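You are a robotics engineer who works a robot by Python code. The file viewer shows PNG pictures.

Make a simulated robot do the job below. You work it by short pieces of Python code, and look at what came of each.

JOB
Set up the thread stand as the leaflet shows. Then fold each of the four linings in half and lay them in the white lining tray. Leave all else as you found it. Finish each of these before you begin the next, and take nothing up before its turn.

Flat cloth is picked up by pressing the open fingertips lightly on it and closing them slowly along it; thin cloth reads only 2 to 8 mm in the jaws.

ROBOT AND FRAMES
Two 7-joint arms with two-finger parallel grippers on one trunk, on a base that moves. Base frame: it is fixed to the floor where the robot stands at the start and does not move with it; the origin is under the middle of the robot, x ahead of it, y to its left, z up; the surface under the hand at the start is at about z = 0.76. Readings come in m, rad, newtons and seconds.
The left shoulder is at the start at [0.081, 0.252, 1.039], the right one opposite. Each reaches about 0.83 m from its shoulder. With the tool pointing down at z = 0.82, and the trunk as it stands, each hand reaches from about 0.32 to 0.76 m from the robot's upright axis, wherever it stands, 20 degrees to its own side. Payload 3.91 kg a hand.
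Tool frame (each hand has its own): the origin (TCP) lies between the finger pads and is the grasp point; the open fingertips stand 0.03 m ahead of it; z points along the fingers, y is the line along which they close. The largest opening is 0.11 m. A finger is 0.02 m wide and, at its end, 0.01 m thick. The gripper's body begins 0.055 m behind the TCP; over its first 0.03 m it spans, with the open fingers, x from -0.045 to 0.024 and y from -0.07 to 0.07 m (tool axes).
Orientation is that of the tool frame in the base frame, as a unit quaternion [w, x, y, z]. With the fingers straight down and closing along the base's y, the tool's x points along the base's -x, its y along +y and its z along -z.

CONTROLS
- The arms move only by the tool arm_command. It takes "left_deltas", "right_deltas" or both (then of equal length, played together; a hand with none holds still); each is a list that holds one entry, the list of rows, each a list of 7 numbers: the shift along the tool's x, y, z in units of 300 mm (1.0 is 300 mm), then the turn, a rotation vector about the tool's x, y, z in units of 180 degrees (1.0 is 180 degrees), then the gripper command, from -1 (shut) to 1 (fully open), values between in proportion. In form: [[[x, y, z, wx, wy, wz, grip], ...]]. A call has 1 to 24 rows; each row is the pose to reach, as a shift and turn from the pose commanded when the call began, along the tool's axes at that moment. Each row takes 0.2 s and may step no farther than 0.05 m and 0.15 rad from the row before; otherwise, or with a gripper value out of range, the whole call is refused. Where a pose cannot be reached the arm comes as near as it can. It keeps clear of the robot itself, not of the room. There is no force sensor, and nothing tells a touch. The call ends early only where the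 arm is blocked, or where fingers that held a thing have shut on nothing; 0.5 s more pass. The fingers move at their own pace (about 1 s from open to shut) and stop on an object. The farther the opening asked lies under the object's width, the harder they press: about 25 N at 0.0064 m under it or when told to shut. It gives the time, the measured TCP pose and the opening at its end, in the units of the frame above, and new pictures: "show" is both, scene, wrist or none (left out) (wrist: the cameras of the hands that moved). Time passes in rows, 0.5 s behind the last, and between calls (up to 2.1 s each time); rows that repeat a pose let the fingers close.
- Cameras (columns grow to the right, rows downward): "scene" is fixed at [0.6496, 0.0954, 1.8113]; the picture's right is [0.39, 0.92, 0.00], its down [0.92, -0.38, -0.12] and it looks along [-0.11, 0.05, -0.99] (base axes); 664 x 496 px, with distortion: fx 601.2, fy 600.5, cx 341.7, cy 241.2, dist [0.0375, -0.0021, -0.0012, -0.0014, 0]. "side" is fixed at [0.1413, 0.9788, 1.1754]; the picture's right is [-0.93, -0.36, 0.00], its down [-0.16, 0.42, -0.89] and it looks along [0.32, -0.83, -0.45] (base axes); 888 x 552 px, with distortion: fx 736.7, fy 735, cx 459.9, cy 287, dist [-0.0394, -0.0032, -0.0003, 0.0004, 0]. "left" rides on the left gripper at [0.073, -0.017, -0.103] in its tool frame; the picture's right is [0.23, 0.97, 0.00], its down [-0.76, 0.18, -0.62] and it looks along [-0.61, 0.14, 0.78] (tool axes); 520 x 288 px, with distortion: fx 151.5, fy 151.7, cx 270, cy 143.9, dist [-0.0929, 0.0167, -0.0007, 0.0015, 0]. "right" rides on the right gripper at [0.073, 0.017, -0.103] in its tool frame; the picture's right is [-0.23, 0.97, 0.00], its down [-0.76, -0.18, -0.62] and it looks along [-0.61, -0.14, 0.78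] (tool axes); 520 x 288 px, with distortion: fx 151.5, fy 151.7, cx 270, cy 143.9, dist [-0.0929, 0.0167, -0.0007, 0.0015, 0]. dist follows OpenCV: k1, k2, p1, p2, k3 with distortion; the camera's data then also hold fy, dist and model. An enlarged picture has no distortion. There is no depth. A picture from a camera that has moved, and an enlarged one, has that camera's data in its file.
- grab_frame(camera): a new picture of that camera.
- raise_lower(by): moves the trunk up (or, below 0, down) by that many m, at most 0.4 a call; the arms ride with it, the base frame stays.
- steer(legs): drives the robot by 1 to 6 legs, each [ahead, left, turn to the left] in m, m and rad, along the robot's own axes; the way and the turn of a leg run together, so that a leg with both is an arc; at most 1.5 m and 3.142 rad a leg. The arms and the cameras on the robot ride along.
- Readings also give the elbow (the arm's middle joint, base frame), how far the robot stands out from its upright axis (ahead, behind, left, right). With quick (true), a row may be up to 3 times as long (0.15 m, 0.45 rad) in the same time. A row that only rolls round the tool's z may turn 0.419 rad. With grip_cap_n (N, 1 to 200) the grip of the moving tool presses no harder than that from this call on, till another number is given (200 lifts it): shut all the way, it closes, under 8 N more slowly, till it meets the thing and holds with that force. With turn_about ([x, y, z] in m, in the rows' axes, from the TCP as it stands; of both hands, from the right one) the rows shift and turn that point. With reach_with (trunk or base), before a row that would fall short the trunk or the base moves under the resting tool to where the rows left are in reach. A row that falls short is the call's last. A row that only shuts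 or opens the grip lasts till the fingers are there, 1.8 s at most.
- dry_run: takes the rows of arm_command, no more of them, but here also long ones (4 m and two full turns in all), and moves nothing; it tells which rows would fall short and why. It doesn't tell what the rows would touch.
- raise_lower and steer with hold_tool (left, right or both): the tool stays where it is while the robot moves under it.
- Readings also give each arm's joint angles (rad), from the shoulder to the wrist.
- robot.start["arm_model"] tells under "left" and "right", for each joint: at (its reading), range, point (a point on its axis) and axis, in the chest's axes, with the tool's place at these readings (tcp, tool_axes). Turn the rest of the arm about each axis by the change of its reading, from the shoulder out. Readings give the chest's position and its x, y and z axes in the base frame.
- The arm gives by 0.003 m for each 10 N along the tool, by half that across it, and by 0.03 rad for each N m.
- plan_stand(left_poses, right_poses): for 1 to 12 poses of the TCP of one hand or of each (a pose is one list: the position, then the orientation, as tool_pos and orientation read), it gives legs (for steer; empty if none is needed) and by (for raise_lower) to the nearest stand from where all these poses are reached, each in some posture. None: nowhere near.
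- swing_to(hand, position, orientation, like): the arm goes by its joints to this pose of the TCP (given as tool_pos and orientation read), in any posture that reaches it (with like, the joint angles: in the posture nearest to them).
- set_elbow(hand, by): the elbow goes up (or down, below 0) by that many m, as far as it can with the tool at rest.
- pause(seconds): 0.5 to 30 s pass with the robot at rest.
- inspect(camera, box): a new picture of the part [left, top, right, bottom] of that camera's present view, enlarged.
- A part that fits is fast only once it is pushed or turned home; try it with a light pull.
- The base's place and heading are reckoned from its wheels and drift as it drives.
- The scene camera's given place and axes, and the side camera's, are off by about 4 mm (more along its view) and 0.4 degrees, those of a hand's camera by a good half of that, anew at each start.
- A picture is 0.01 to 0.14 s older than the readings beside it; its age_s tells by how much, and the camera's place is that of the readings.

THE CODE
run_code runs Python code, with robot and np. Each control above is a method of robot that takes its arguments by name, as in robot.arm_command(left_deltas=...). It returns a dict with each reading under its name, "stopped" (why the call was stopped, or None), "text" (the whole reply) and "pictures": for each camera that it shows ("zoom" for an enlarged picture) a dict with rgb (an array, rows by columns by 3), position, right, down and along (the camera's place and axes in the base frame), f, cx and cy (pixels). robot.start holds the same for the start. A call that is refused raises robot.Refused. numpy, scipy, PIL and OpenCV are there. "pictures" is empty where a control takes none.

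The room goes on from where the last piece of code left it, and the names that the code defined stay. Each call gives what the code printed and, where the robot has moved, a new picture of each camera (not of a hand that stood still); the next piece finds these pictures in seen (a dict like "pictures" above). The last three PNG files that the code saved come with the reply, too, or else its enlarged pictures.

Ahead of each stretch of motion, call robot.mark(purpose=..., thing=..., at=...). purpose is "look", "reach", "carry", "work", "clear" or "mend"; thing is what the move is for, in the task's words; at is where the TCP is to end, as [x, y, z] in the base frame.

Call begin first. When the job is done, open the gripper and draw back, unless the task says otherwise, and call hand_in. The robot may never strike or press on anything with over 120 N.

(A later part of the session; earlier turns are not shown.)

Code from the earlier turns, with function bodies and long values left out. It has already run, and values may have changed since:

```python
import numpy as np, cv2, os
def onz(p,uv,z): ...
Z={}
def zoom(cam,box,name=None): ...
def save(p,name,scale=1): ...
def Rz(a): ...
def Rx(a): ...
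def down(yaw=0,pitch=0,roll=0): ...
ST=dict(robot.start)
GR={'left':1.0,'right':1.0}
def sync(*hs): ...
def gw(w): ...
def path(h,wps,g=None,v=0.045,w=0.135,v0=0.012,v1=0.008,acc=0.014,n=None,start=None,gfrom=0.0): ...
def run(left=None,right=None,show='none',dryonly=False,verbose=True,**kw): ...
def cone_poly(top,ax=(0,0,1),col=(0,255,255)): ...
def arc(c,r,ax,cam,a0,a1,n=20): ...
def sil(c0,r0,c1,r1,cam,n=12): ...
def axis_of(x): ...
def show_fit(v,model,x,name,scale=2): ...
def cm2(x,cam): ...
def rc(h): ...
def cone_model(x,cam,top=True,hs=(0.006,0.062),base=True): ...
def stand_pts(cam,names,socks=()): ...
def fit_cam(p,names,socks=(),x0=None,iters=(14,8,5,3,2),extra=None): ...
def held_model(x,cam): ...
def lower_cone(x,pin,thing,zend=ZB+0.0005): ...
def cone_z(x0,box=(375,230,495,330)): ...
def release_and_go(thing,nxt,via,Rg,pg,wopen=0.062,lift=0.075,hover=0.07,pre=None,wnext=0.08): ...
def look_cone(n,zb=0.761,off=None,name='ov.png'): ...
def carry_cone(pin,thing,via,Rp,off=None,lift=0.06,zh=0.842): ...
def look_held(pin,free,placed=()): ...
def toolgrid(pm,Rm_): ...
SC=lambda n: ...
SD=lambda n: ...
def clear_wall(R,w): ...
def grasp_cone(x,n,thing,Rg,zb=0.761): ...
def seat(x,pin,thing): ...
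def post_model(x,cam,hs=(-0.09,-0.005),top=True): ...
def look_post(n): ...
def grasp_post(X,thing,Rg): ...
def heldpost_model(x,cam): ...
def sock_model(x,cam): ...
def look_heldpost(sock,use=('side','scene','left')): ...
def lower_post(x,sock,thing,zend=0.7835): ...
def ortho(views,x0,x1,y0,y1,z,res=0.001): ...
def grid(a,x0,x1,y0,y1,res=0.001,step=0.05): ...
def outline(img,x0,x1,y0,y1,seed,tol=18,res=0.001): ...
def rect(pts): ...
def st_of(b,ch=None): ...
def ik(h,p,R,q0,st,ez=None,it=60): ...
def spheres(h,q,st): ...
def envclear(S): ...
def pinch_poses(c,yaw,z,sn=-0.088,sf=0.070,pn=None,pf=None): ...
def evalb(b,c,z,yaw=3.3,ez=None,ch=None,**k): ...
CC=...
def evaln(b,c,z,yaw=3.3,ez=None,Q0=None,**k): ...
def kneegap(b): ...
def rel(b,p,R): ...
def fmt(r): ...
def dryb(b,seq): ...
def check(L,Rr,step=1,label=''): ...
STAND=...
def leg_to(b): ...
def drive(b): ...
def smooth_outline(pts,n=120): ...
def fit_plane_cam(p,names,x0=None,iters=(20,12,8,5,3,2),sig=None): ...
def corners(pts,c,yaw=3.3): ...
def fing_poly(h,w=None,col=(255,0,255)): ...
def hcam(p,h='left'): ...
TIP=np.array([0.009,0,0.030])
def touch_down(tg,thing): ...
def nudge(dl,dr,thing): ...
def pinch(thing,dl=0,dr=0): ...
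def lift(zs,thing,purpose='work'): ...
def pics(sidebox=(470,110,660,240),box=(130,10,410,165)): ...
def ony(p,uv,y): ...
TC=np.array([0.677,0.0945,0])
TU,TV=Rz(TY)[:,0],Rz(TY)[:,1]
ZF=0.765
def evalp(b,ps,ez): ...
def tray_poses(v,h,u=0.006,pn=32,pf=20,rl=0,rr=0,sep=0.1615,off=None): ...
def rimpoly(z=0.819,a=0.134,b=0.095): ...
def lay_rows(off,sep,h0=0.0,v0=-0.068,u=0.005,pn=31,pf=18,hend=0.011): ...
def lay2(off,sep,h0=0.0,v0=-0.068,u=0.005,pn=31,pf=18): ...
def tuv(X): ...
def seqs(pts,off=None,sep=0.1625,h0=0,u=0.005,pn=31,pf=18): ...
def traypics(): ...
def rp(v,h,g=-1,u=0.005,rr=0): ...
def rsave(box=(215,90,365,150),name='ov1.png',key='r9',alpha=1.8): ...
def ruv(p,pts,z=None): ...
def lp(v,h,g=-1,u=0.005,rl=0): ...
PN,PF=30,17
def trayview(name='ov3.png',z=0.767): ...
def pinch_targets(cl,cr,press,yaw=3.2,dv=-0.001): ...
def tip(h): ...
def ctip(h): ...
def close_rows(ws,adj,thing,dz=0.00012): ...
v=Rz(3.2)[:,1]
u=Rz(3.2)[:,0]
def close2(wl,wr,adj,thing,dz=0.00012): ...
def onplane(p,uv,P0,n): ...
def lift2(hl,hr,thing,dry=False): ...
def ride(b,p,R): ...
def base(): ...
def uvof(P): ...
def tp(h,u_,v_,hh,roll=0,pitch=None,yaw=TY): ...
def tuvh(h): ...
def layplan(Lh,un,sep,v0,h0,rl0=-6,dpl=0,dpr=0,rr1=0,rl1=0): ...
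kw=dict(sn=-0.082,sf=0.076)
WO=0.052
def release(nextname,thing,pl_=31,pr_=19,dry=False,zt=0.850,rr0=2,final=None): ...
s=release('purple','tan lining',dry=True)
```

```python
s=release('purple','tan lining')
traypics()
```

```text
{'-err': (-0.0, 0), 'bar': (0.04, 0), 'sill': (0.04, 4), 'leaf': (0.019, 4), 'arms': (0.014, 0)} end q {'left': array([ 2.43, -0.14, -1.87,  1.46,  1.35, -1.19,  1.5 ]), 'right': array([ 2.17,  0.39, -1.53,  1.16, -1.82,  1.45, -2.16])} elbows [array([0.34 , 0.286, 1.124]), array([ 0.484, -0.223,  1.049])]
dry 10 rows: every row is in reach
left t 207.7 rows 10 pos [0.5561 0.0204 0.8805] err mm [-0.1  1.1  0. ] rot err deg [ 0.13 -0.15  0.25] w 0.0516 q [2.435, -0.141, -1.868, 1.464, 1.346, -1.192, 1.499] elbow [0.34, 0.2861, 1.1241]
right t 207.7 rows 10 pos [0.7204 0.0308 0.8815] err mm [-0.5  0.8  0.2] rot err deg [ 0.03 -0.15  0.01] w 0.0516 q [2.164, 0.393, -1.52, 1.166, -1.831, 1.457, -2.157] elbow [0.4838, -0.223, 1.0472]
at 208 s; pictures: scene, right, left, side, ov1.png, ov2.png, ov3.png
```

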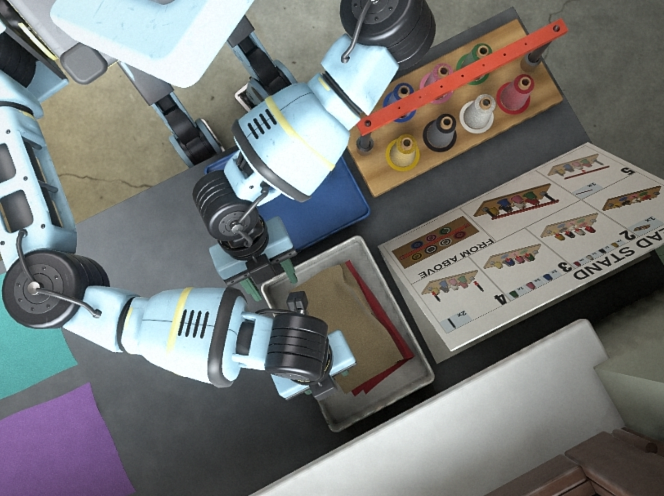

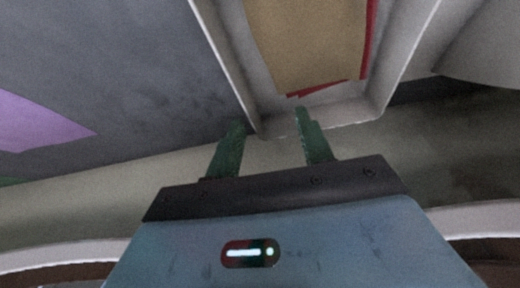

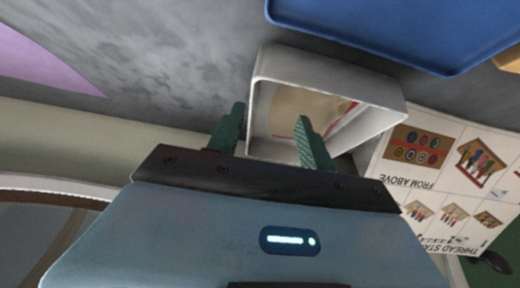

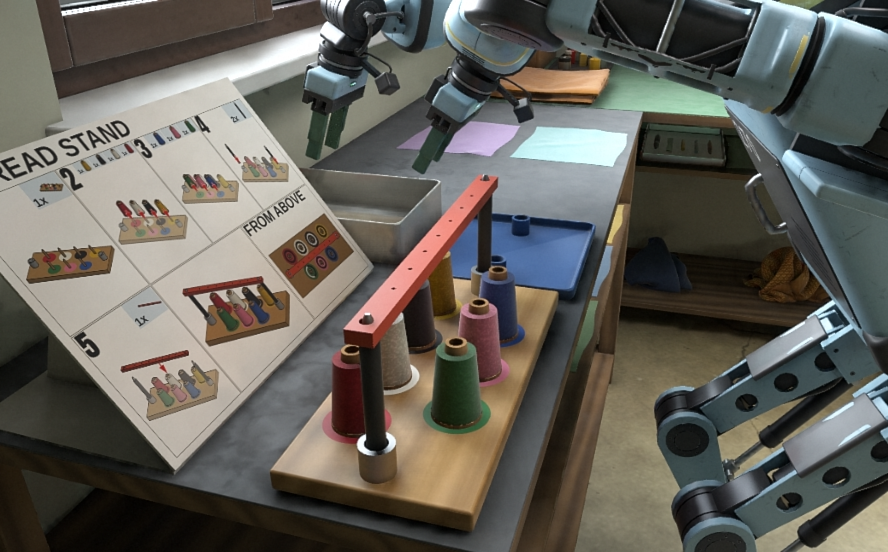

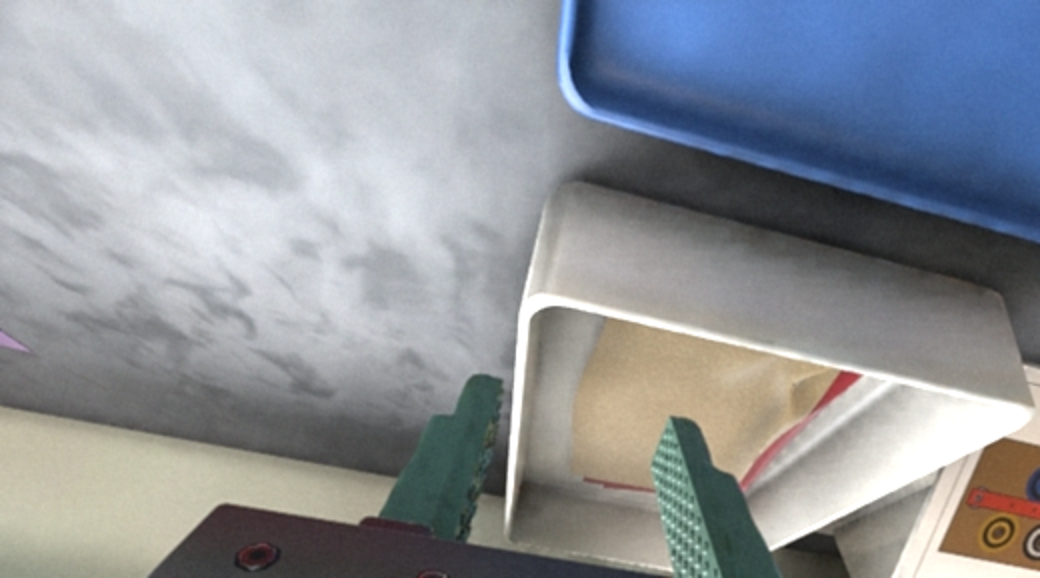

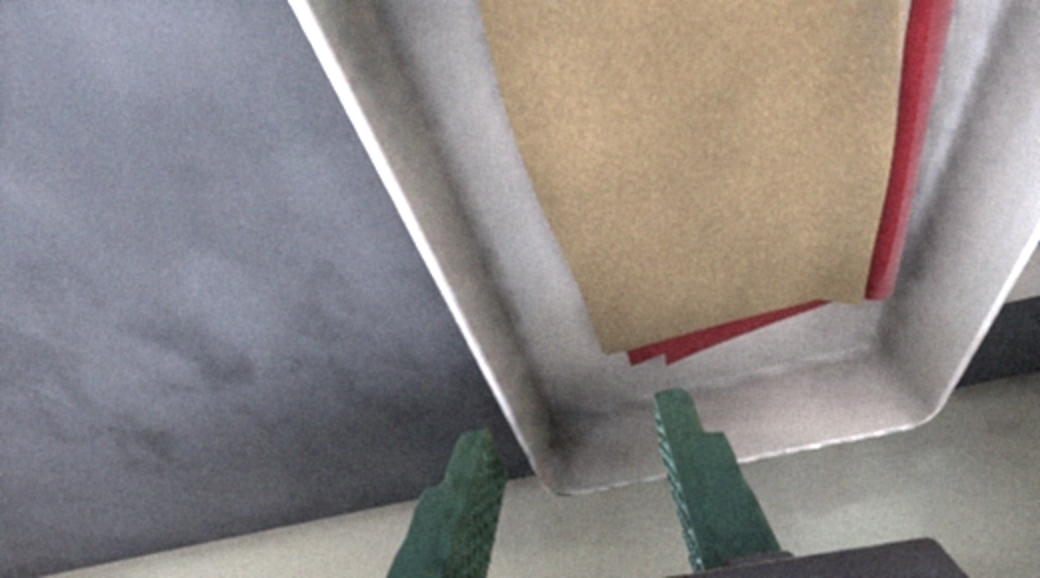

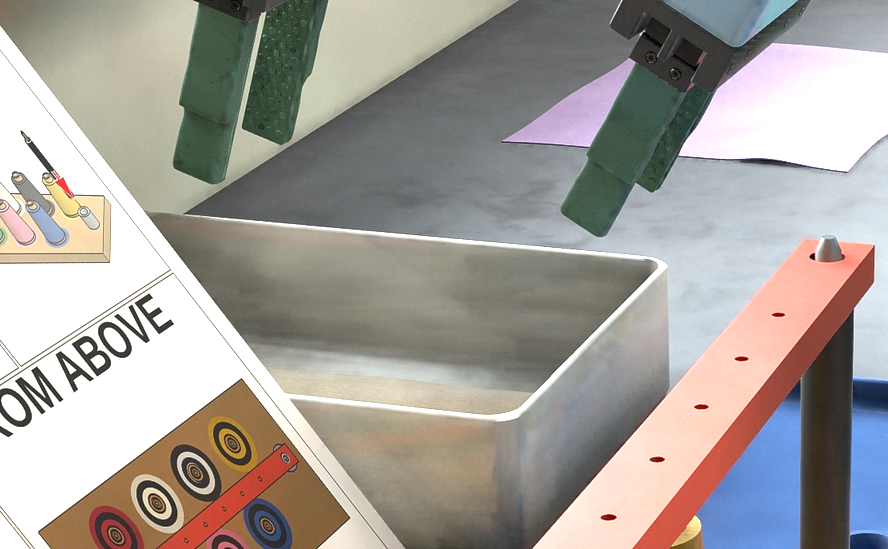

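```python
pr=hcam(Z['r8'],'right')
P=onz(pr,np.array([(606,353),(866,303),(483,10),(909,10),(548,220),(886,200)])/2,0.763);print(uvof(P))
vt=trayview('ov1.png',0.770)
save(cv2.convertScaleAbs(zoom('scene',[285,245,395,330],'s9')['rgb'],alpha=2.0,beta=-30),'ov2.png')
save(cv2.convertScaleAbs(zoom('left',[260,70,380,140],'l9')['rgb'],alpha=1.4,beta=0),'ov3.png',2)
```

```text
[[87.5, -55.2], [94.4, 69.4], [-38.4, -67.9], [-7.9, 55.3], [20.3, -65.8], [47.7, 64.8]]
at 208 s; pictures: ov1.png, ov2.png, ov3.png
```

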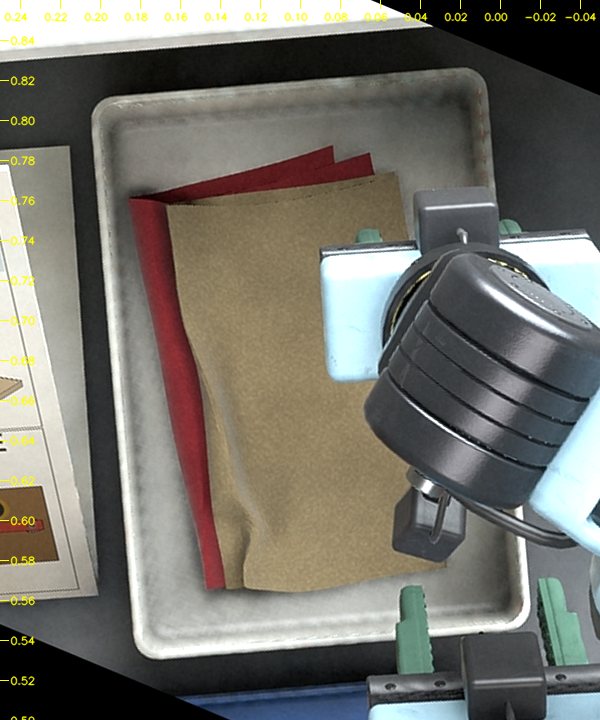

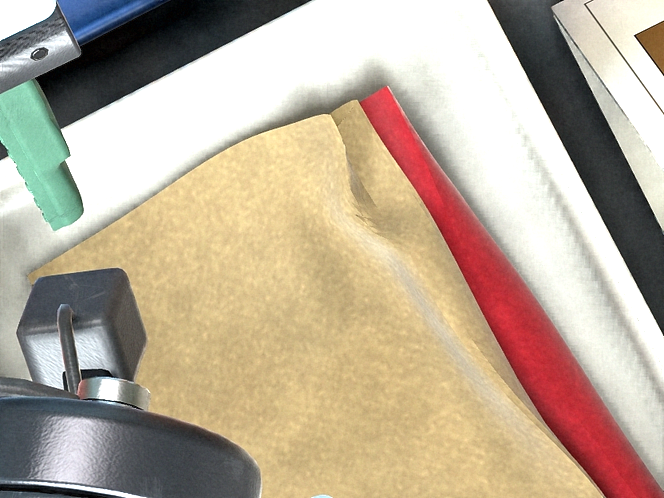

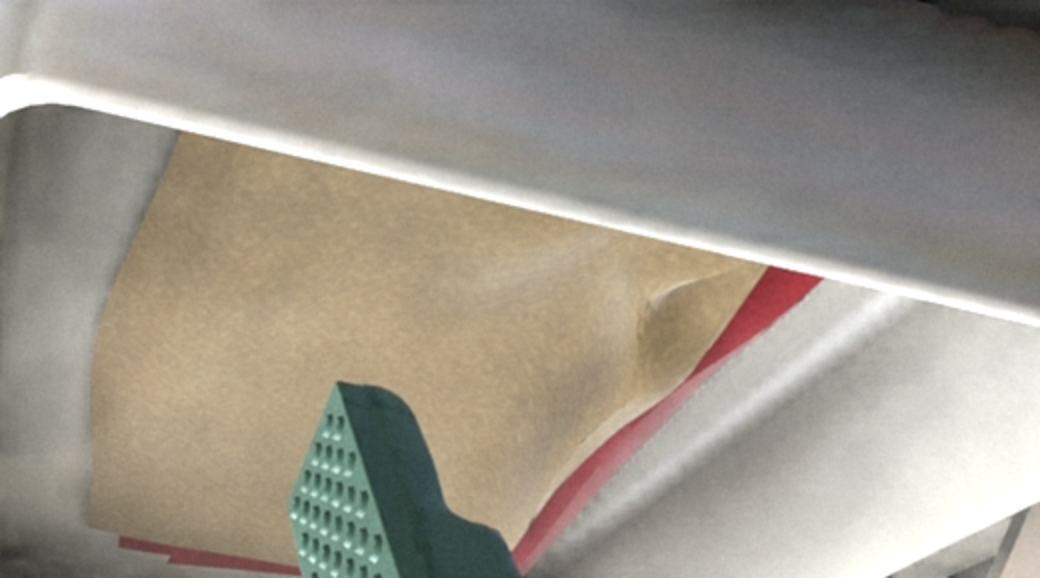

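```python
robot.mark(purpose='reach',thing='purple lining',at=[0.604,-0.468,0.88])
r=drive(STAND['purple'])
print(tip('left'),tip('right'))
save(zoom('left',[120,0,420,170],'l7'),'ov1.png',2);save(zoom('right',[120,0,420,170],'r7'),'ov2.png',2)
vt=trayview('ov3.png',0.770)
```

```text
drove: t 212.5 None [ 0.0548 -0.4666 14.9576] L [0.604, -0.4564, 0.8802] R [0.7683, -0.4471, 0.8816] w 0.0516 0.0516 chest [0.1146, -0.4453, 1.0532]
[ 0.6113 -0.4559  0.8497] [ 0.7685 -0.4471  0.8503]
at 212 s; pictures: scene, right, left, side, ov1.png, ov2.png, ov3.png
```

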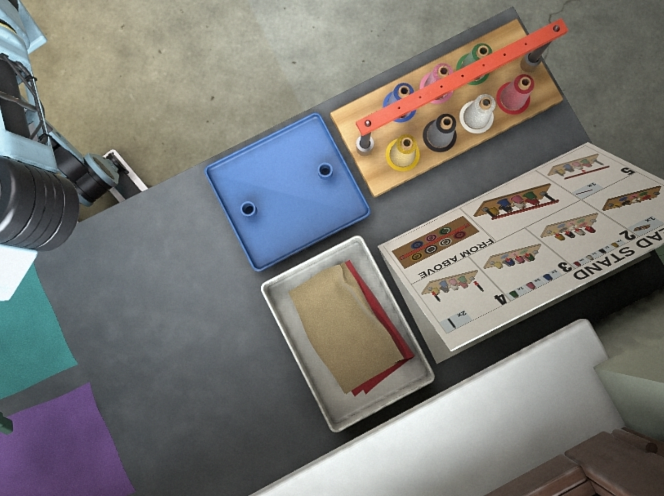

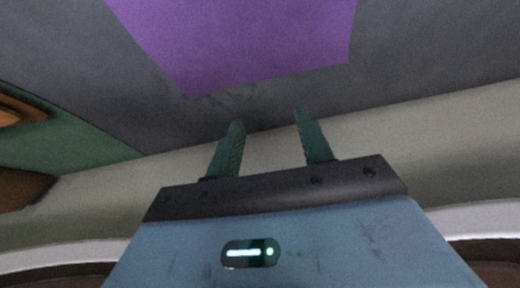

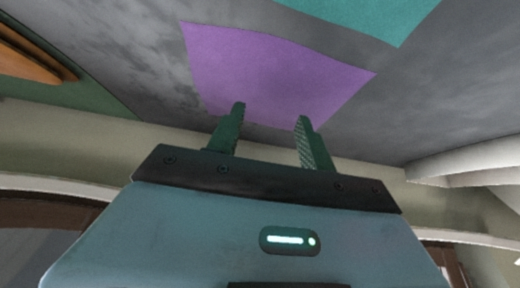

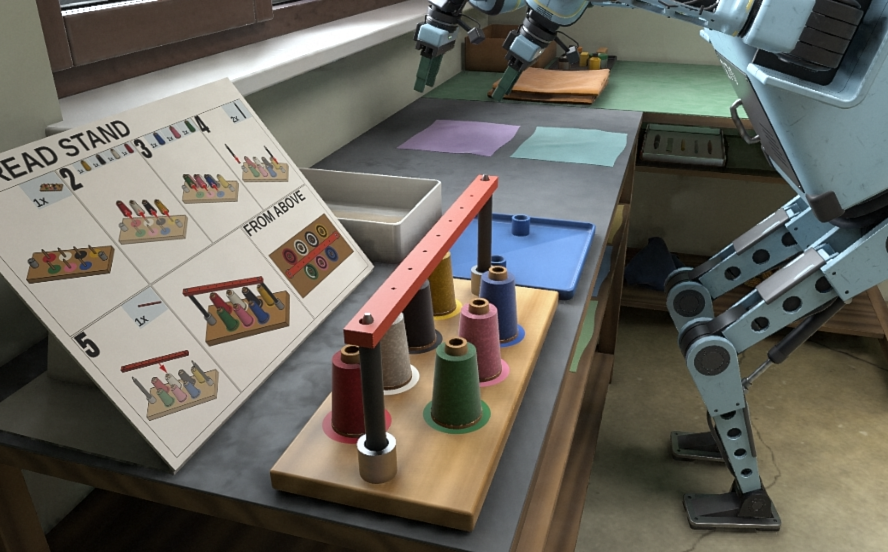

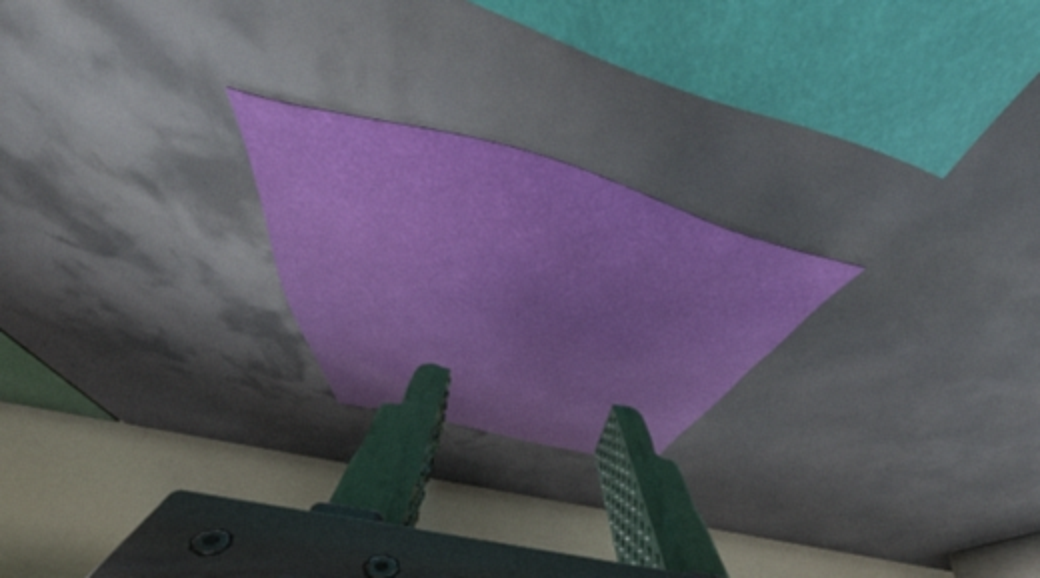

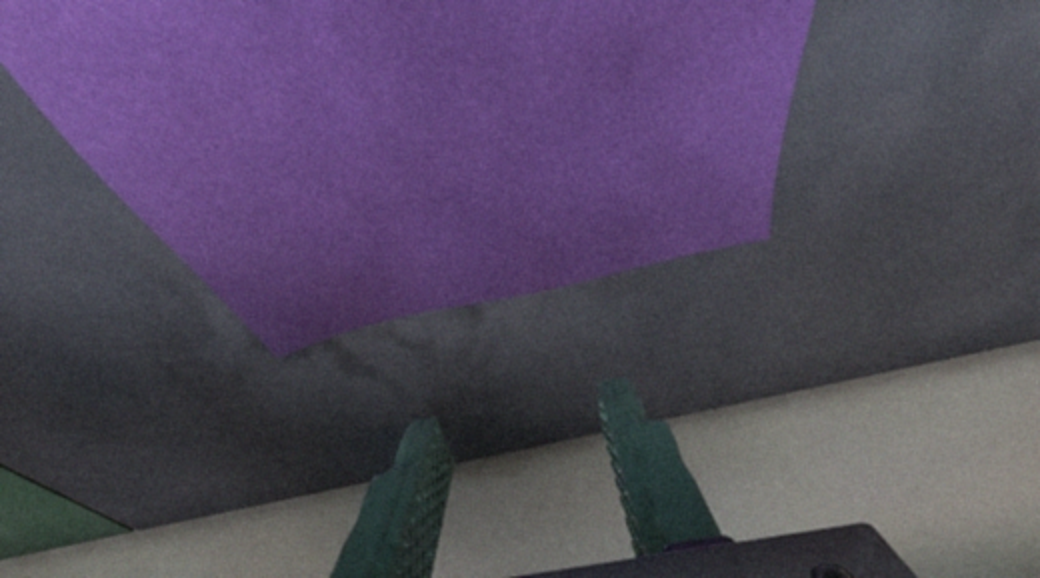

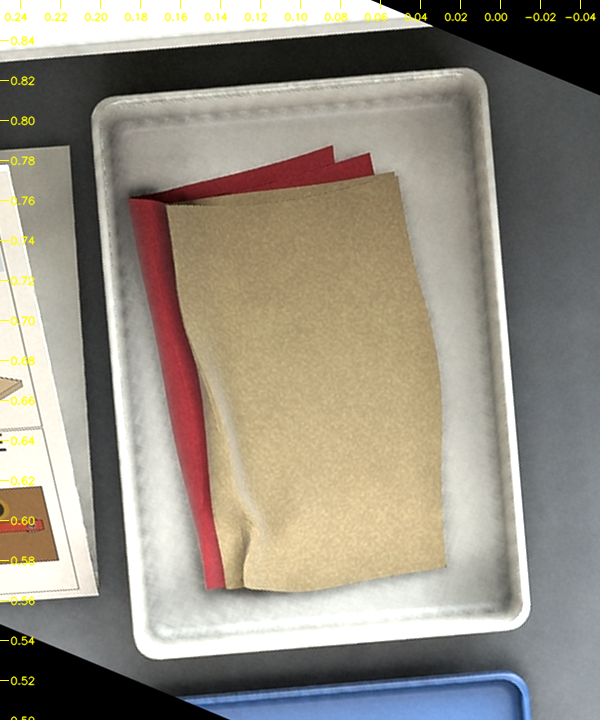

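```python
ZK={'left':0.7645,'right':0.7551}
pl=hcam(Z['l7'],'left');pr=hcam(Z['r7'],'right')
cl=onz(pl,np.array([(227,87),(865,269)])/2,ZK['left']);cr=onz(pr,np.array([(279,358),(769,238)])/2,ZK['right'])
print(cl,cr,np.linalg.norm(cl[0]-cl[1]),np.linalg.norm(cr[0]-cr[1]))
yw=[np.degrees(np.arctan2(-(c[1]-c[0])[0],(c[1]-c[0])[1])) for c in(cl,cr)];print(yw,cr.mean(0)-cl.mean(0))
def pinch_targets(cl,cr,press,yaw=3.2,dv=-0.002):
    u,v=Rz(yaw)[:,0],Rz(yaw)[:,1];o={}
    for h,m,s,pt,ro in(('left',cl.mean(0),0.013,PN,0.6),('right',cr.mean(0),-0.022,PF,0)):
        R=Rx(ro)@down(yaw,pt);c=m+u*s+v*dv;c[2]=ZK[h]-press[h];o[h]=(c-R@TIP,R)
    return o
tg=pinch_targets(cl,cr,{'left':0.003,'right':0.004},yaw=float(np.mean(yw)));print({h:(tg[h][0],tg[h][0]+tg[h][1]@TIP) for h in tg})
check([(*tg['left'],0)],[(*tg['right'],0)])
if abs(np.mean(yw)-3.3)<1.5 and abs(np.linalg.norm(cl[0]-cl[1])-0.247)<0.006 and abs(np.linalg.norm(cr[0]-cr[1])-0.247)<0.006:
    r=touch_down(tg,'purple lining');print(tip('left'),tip('right'))
    pics((390,90,540,180))
```

```text
[[ 0.6082 -0.5737  0.7645]
 [ 0.5949 -0.3268  0.7645]] [[ 0.8011 -0.5743  0.7551]
 [ 0.7871 -0.3281  0.7551]] 0.24728868610024027 0.24660161686992169
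[np.float64(3.0770069062543377), np.float64(3.2711582890378414)] [ 0.1926 -0.0009 -0.0094]
{'left': (array([ 0.6074, -0.4523,  0.792 ]), array([ 0.6146, -0.4516,  0.7615])), 'right': (array([ 0.7721, -0.4545,  0.7824]), array([ 0.7722, -0.4544,  0.7511]))}
 {'-err': (-0.0, 0), 'bar': (0.38, 0), 'sill': (0.071, 0), 'leaf': (0.451, 0), 'arms': (0.032, 0)} end q {'left': array([ 2.3 , -0.18, -2.  ,  1.42,  1.21, -1.09,  1.57]), 'right': array([ 2.02,  0.39, -1.57,  1.13, -1.91,  1.3 , -2.15])} elbows [array([ 0.398, -0.198,  1.075]), array([ 0.527, -0.698,  0.999])]
dry 5 rows: every row is in reach
left t 213.6 rows 5 pos [ 0.6078 -0.4528  0.7948] err mm [ 0.4 -0.5  2.8] rot err deg [ 0.23 -0.14  0.37] w 0.0516 q [2.3, -0.182, -1.991, 1.417, 1.216, -1.105, 1.569] elbow [0.3979, -0.1991, 1.0761]
right t 213.6 rows 5 pos [ 0.7721 -0.4548  0.7866] err mm [ 0.  -0.3  4.2] rot err deg [-0.01 -0.27  0.07] w 0.0516 q [2.025, 0.391, -1.571, 1.129, -1.913, 1.304, -2.149] elbow [0.5269, -0.6991, 1.0001]
[ 0.6151 -0.4519  0.7643] [ 0.7724 -0.4548  0.7553]
at 214 s; pictures: scene, right, left, side, ov1.png, ov2.png, ov3.png
```

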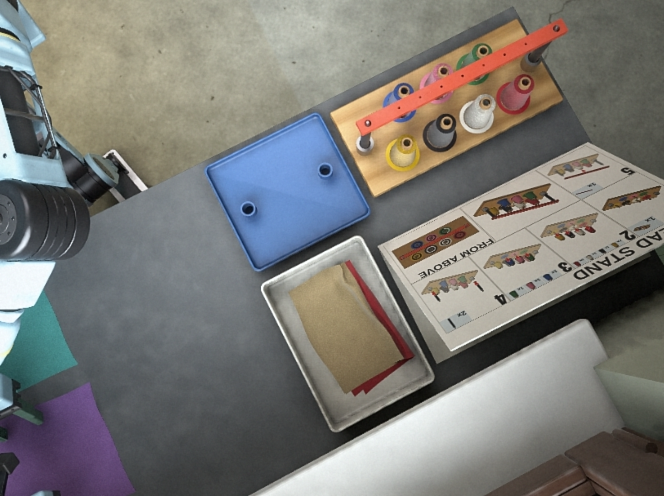

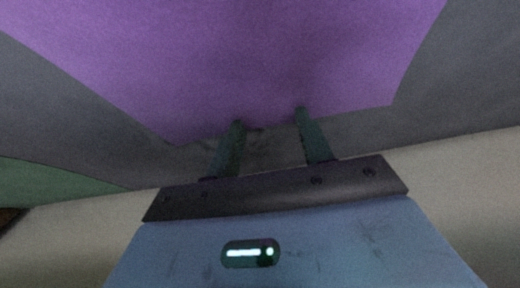

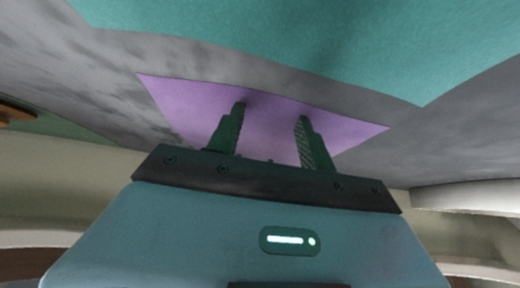

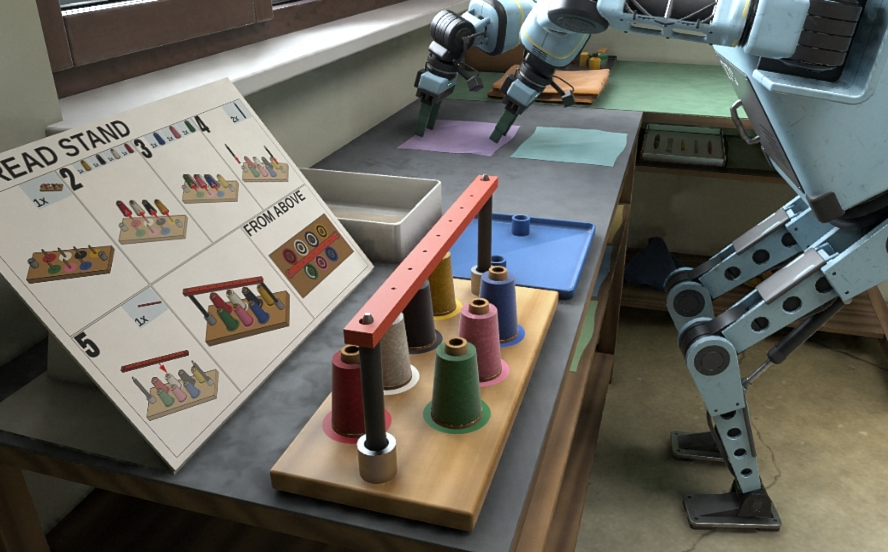

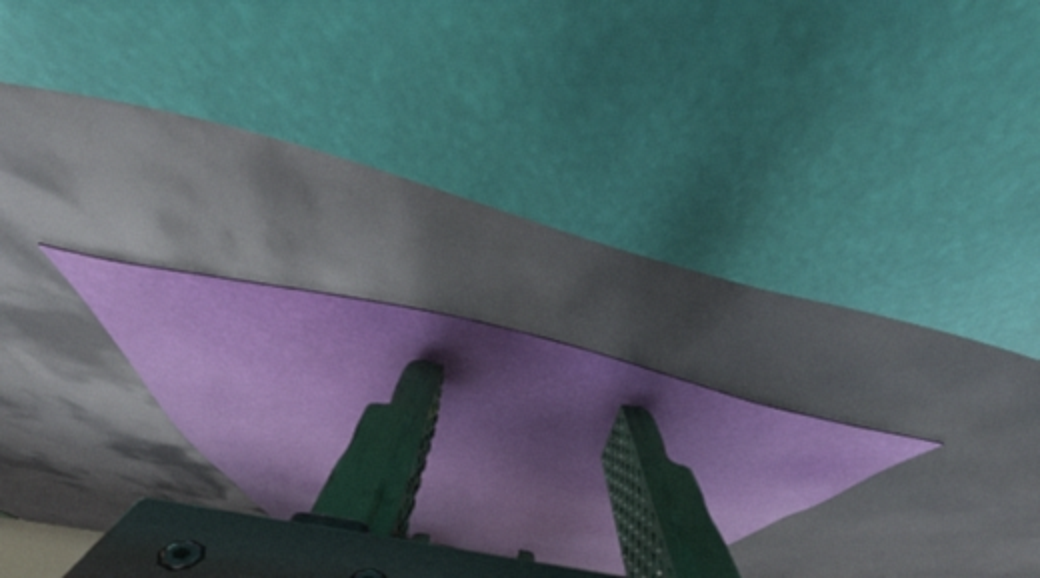

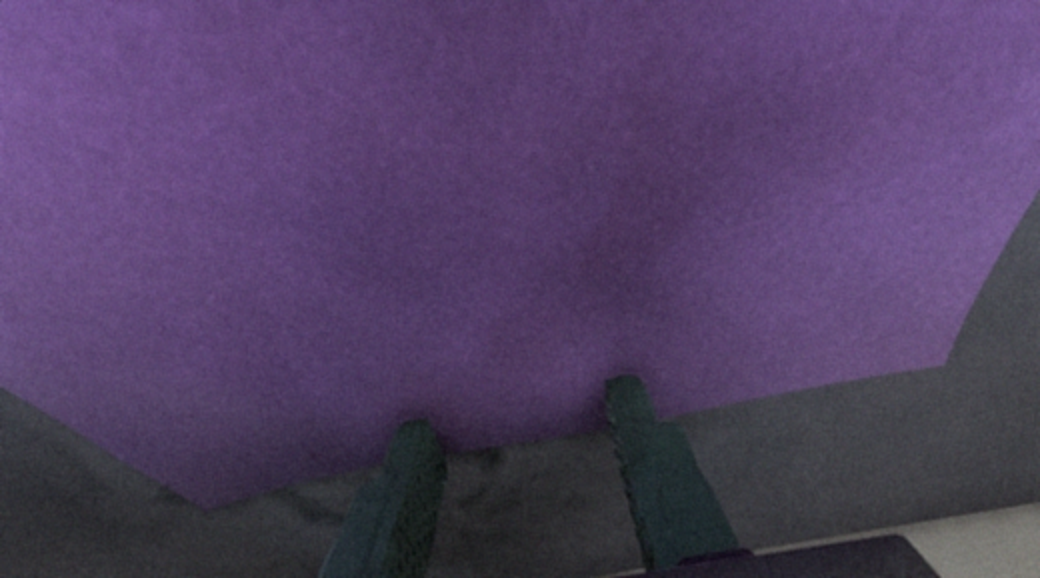

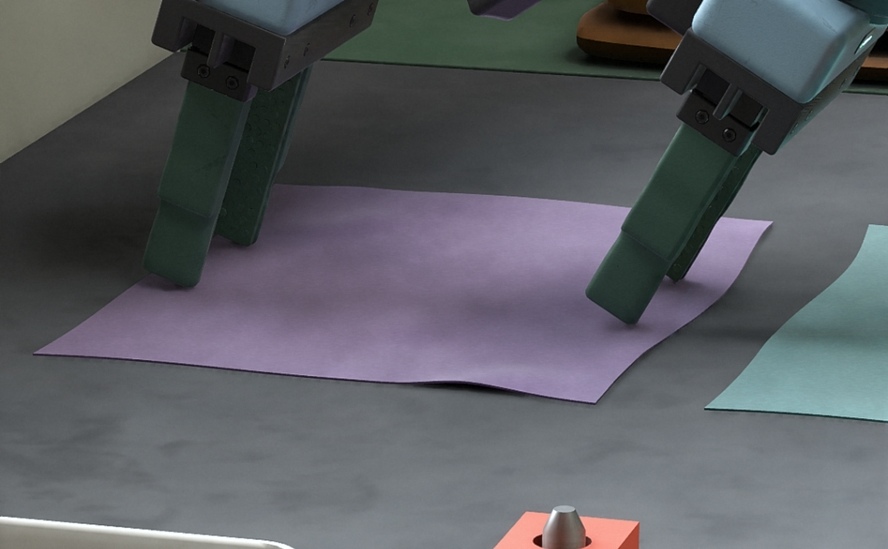

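```python
r=close2([0.048,0.044,0.040,0.036],[0.048,0.044,0.040,0.036],{'left':((0,0,-0.0004),0.2),'right':((0,0,-0.0003),0)},'purple lining')
print(tip('left'),tip('right'))
pics((390,90,540,180))
```

```text
STOPPED time_s: 215.3
left_tool_pos: [0.6073, -0.4532, 0.7951]
left_orientation: [0.264, -0.025, 0.964, 0.014]
left_width: 0.0391
left_joint angles: [2.3, -0.178, -1.991, 1.428, 1.204, -1.103, 1.576]
left_elbow: [0.3981, -0.198, 1.076]
right_tool_pos: [0.7722, -0.4553, 0.7868]
right_orientation: [0.15, -0.028, 0.988, 0.003]
right_width: 0.0389
right_joint angles: [2.026, 0.394, -1.571, 1.134, -1.913, 1.306, -2.145]
right_elbow: [0.527, -0.6998, 1.0]
left joints allow a turn about the tool's z of: [0.524, -2.094]
right joints allow a turn about the tool's z of: [5.411, -0.873]
trunk travel left (down, up): [-0.303, 0.212]
robot x, y, heading: [0.0548, -0.4668, 0.262]
stands out: [0.73, 0.32, 0.32, 0.42]
chest position: [0.1142, -0.4459, 1.0521]
chest axes: [[0.8059, 0.2153, -0.5515], [-0.2582, 0.9661, -0.0001], [0.5328, 0.1425, 0.8342]]
stopped in row 3 (right hand): the held thing left the tool; the commanded pose is now the measured one
Traceback (most recent call last):
  File "code124", line 1, in <module>
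    r=close2([0.048,0.044,0.040,0.036],[0.048,0.044,0.040,0.036],{'left':((0,0,-0.0004),0.2),'right':((0,0,-0.0003),0)},'purple lining')
  File "code105", line 6, in close2
    robot.mark(purpose='work',thing=thing,at=list(s['left'][-1][0]));return run(s['left'],s['right'])
                                                                            ~~~^^^^^^^^^^^^^^^^^^^^^^
  File "code20", line 46, in run
    print('STOPPED',r['text']); raise RuntimeError('stopped')
                                ^^^^^^^^^^^^^^^^^^^^^^^^^^^^^
RuntimeError: stopped
at 215 s; pictures: scene, right, left, side
```

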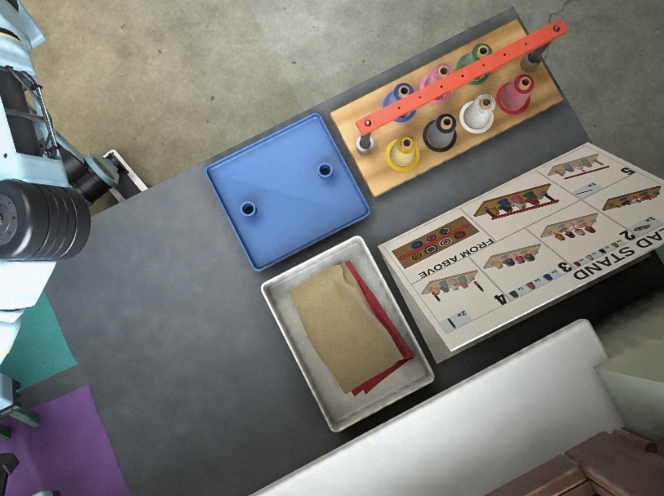

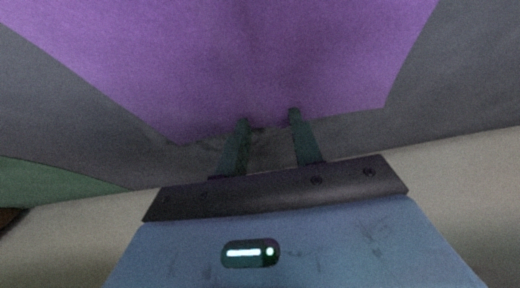

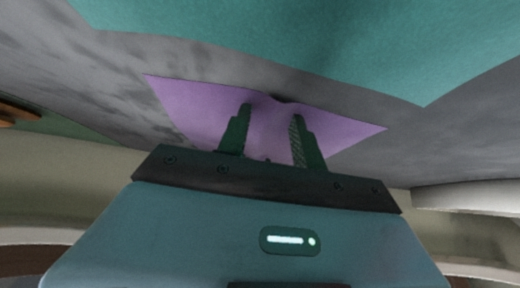

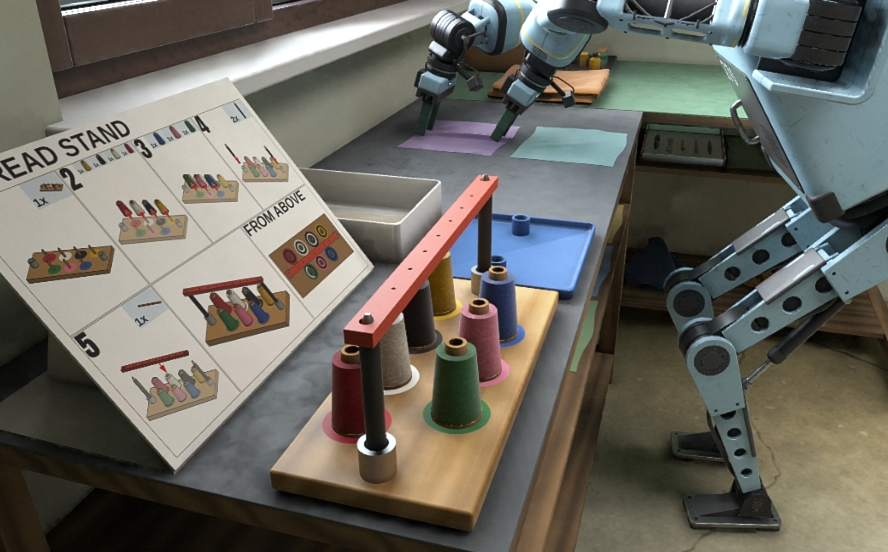

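```python
sync('left','right');GR['left']=GR['right']=gw(0.040)
print(tip('left'),tip('right'))
pics((390,90,540,180))
```

```text
[ 0.6148 -0.4524  0.7647] [ 0.7725 -0.4554  0.7555]
at 215 s; pictures: ov1.png, ov2.png, ov3.png
```

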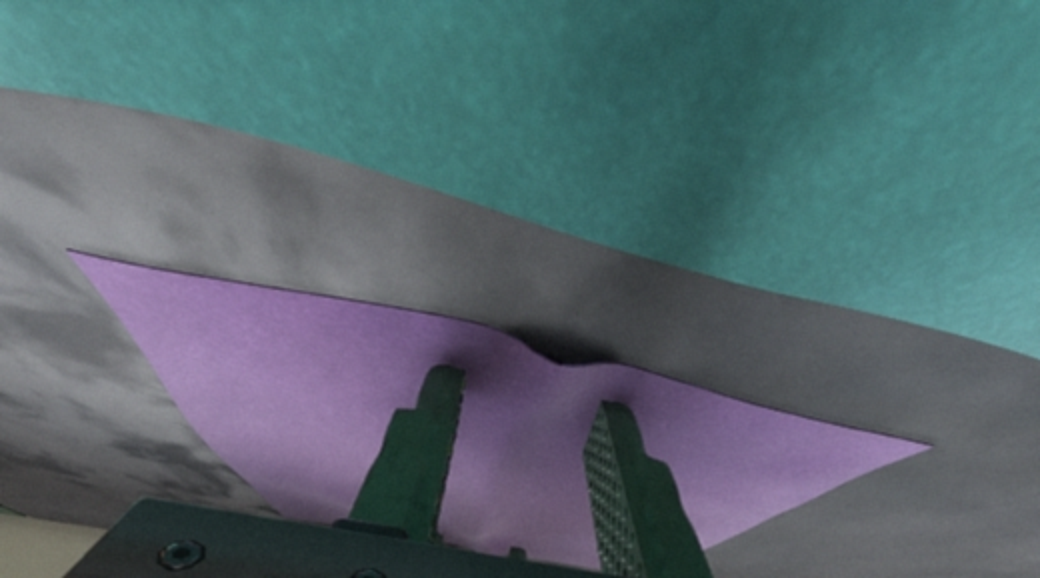

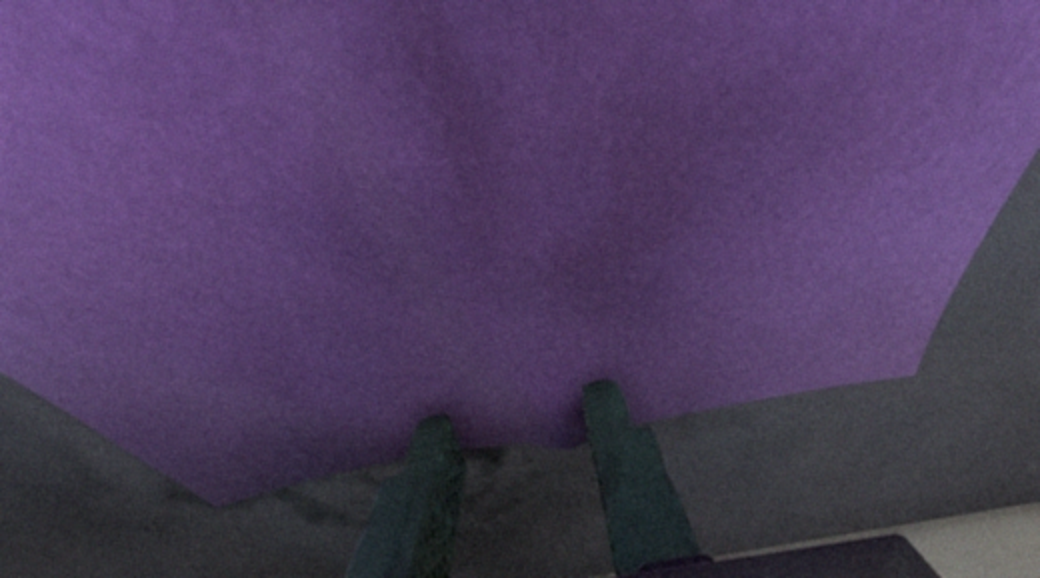

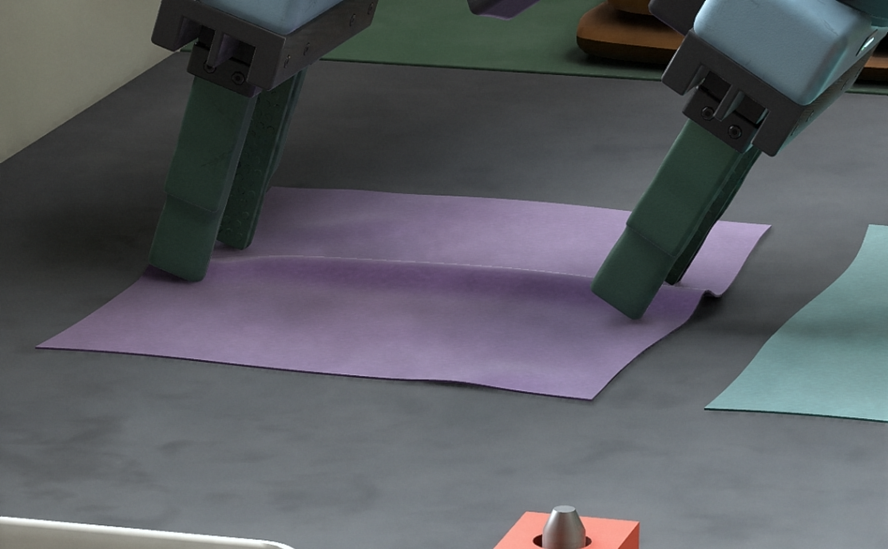

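```python
def safe(f,*a,**k):
    try: return f(*a,**k)
    except RuntimeError:
        sync('left','right')
        for h in('left','right'): GR[h]=gw(ST[h+'_width'])
        print('resynced')
ws=[0.040,0.034,0.028,0.022,0.016,0]
r=safe(close2,ws,ws,{'left':((0,0,-0.003),0),'right':((0,0,-0.0036),0)},'purple lining')
print(tip('left'),tip('right'))
pics((390,90,540,180))
```

```text
left t 222.0 rows 6 pos [ 0.608  -0.4526  0.795 ] err mm [0.7 0.6 2.8] rot err deg [-0.05 -0.11 -0.25] w 0.002 q [2.297, -0.175, -1.99, 1.428, 1.197, -1.1, 1.571] elbow [0.3981, -0.1971, 1.075]
right t 222.0 rows 6 pos [ 0.7718 -0.4544  0.7868] err mm [-0.4  0.9  3.5] rot err deg [ 0.23 -0.22  0.03] w 0.0067 q [2.025, 0.394, -1.571, 1.136, -1.915, 1.3, -2.147] elbow [0.5271, -0.7011, 0.9989]
[ 0.6156 -0.4518  0.7646] [ 0.7722 -0.4543  0.7555]
at 222 s; pictures: scene, right, left, side, ov1.png, ov2.png, ov3.png
```

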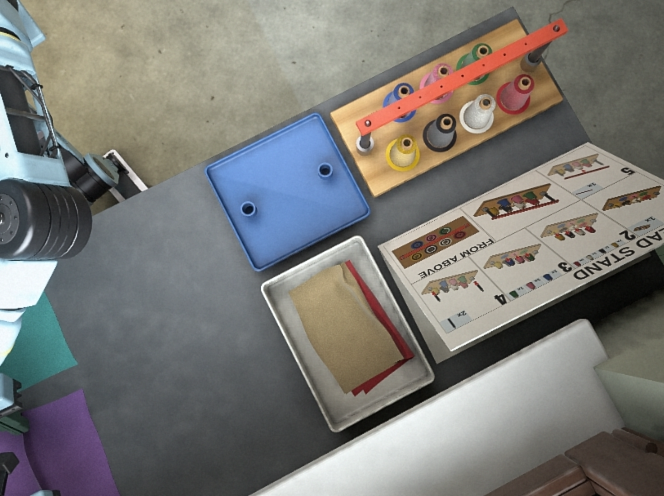

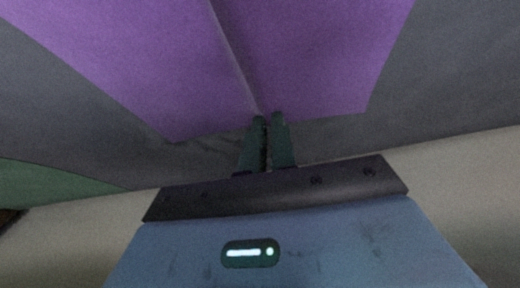

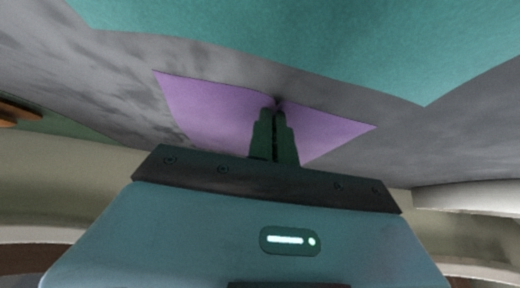

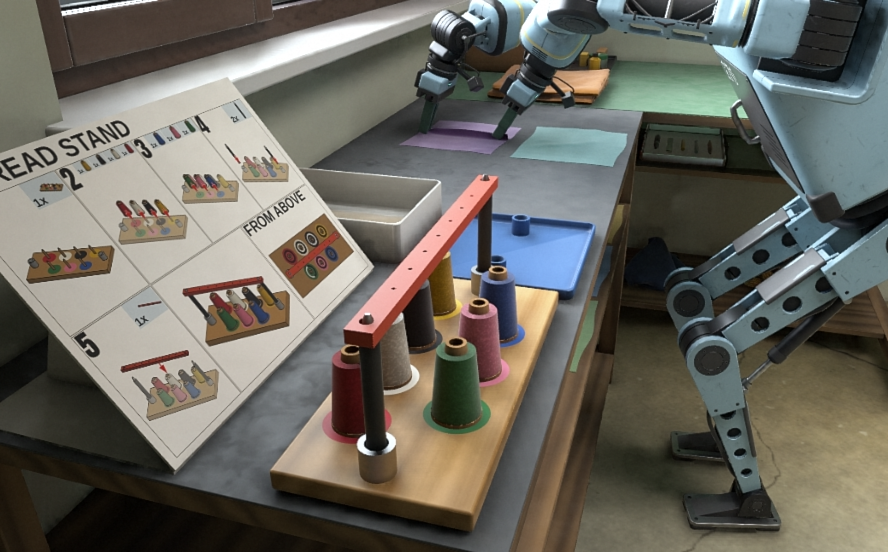

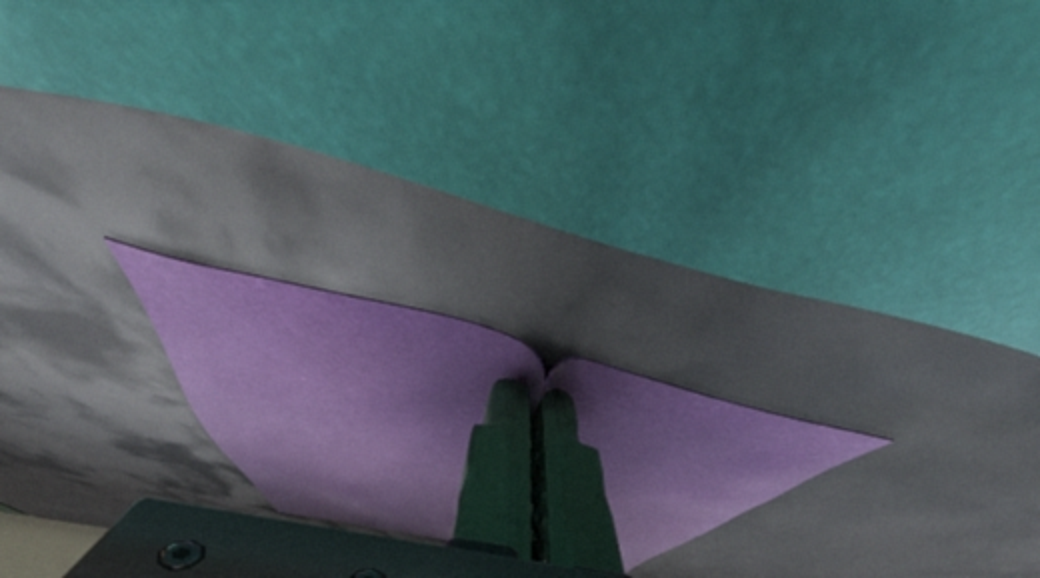

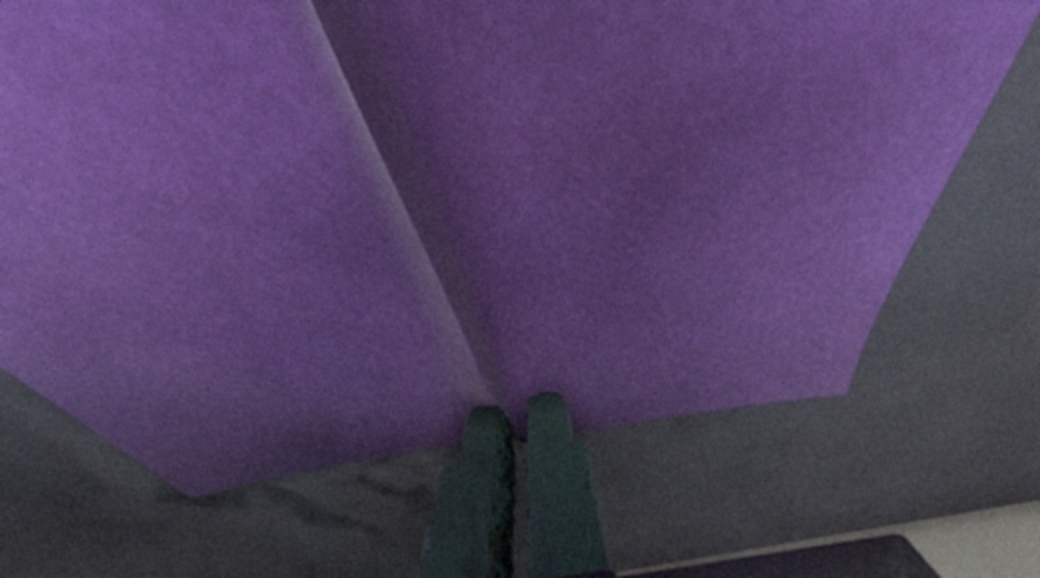

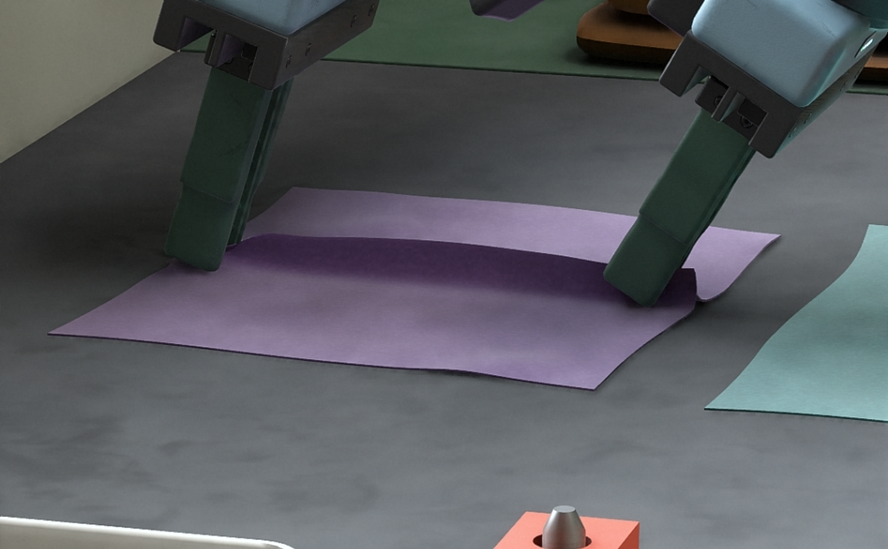

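```python
pl=hcam(Z['l8'],'left');pr=hcam(Z['r8'],'right')
cl2=onz(pl,np.array([(105,237),(892,440)])/2,0.7645);cr2=onz(pr,np.array([(193,497),(846,393)])/2,0.7551)
print('near',(cl2-tip('left'))@v,(cl2-tip('left'))@u);print('far',(cr2-tip('right'))@v,(cr2-tip('right'))@u)
for nm,a,b in(('touch',[(38,242),(943,444)],[(207,508),(945,364)]),('39mm',[(66,249),(932,446)],[(217,506),(916,374)])):
    c1=onz(pl,np.array(a)/2,0.7645);c2=onz(pr,np.array(b)/2,0.7551);print(nm,(c1-tip('left'))@v,(c2-tip('right'))@v)
save(cv2.convertScaleAbs(zoom('right',[225,85,305,135],'r9')['rgb'],alpha=3.0,beta=-40),'ov1.png',2)
save(cv2.convertScaleAbs(zoom('side',[405,115,465,152],'sd9')['rgb'],alpha=2.2,beta=0),'ov2.png')
```

```text
near [-0.1024  0.1102] [-0.0236 -0.0096]
far [-0.1188  0.0999] [0.0134 0.0261]
touch [-0.12    0.1247] [-0.1192  0.1261]
39mm [-0.1144  0.123 ] [-0.1151  0.1189]
at 222 s; pictures: ov1.png, ov2.png
```

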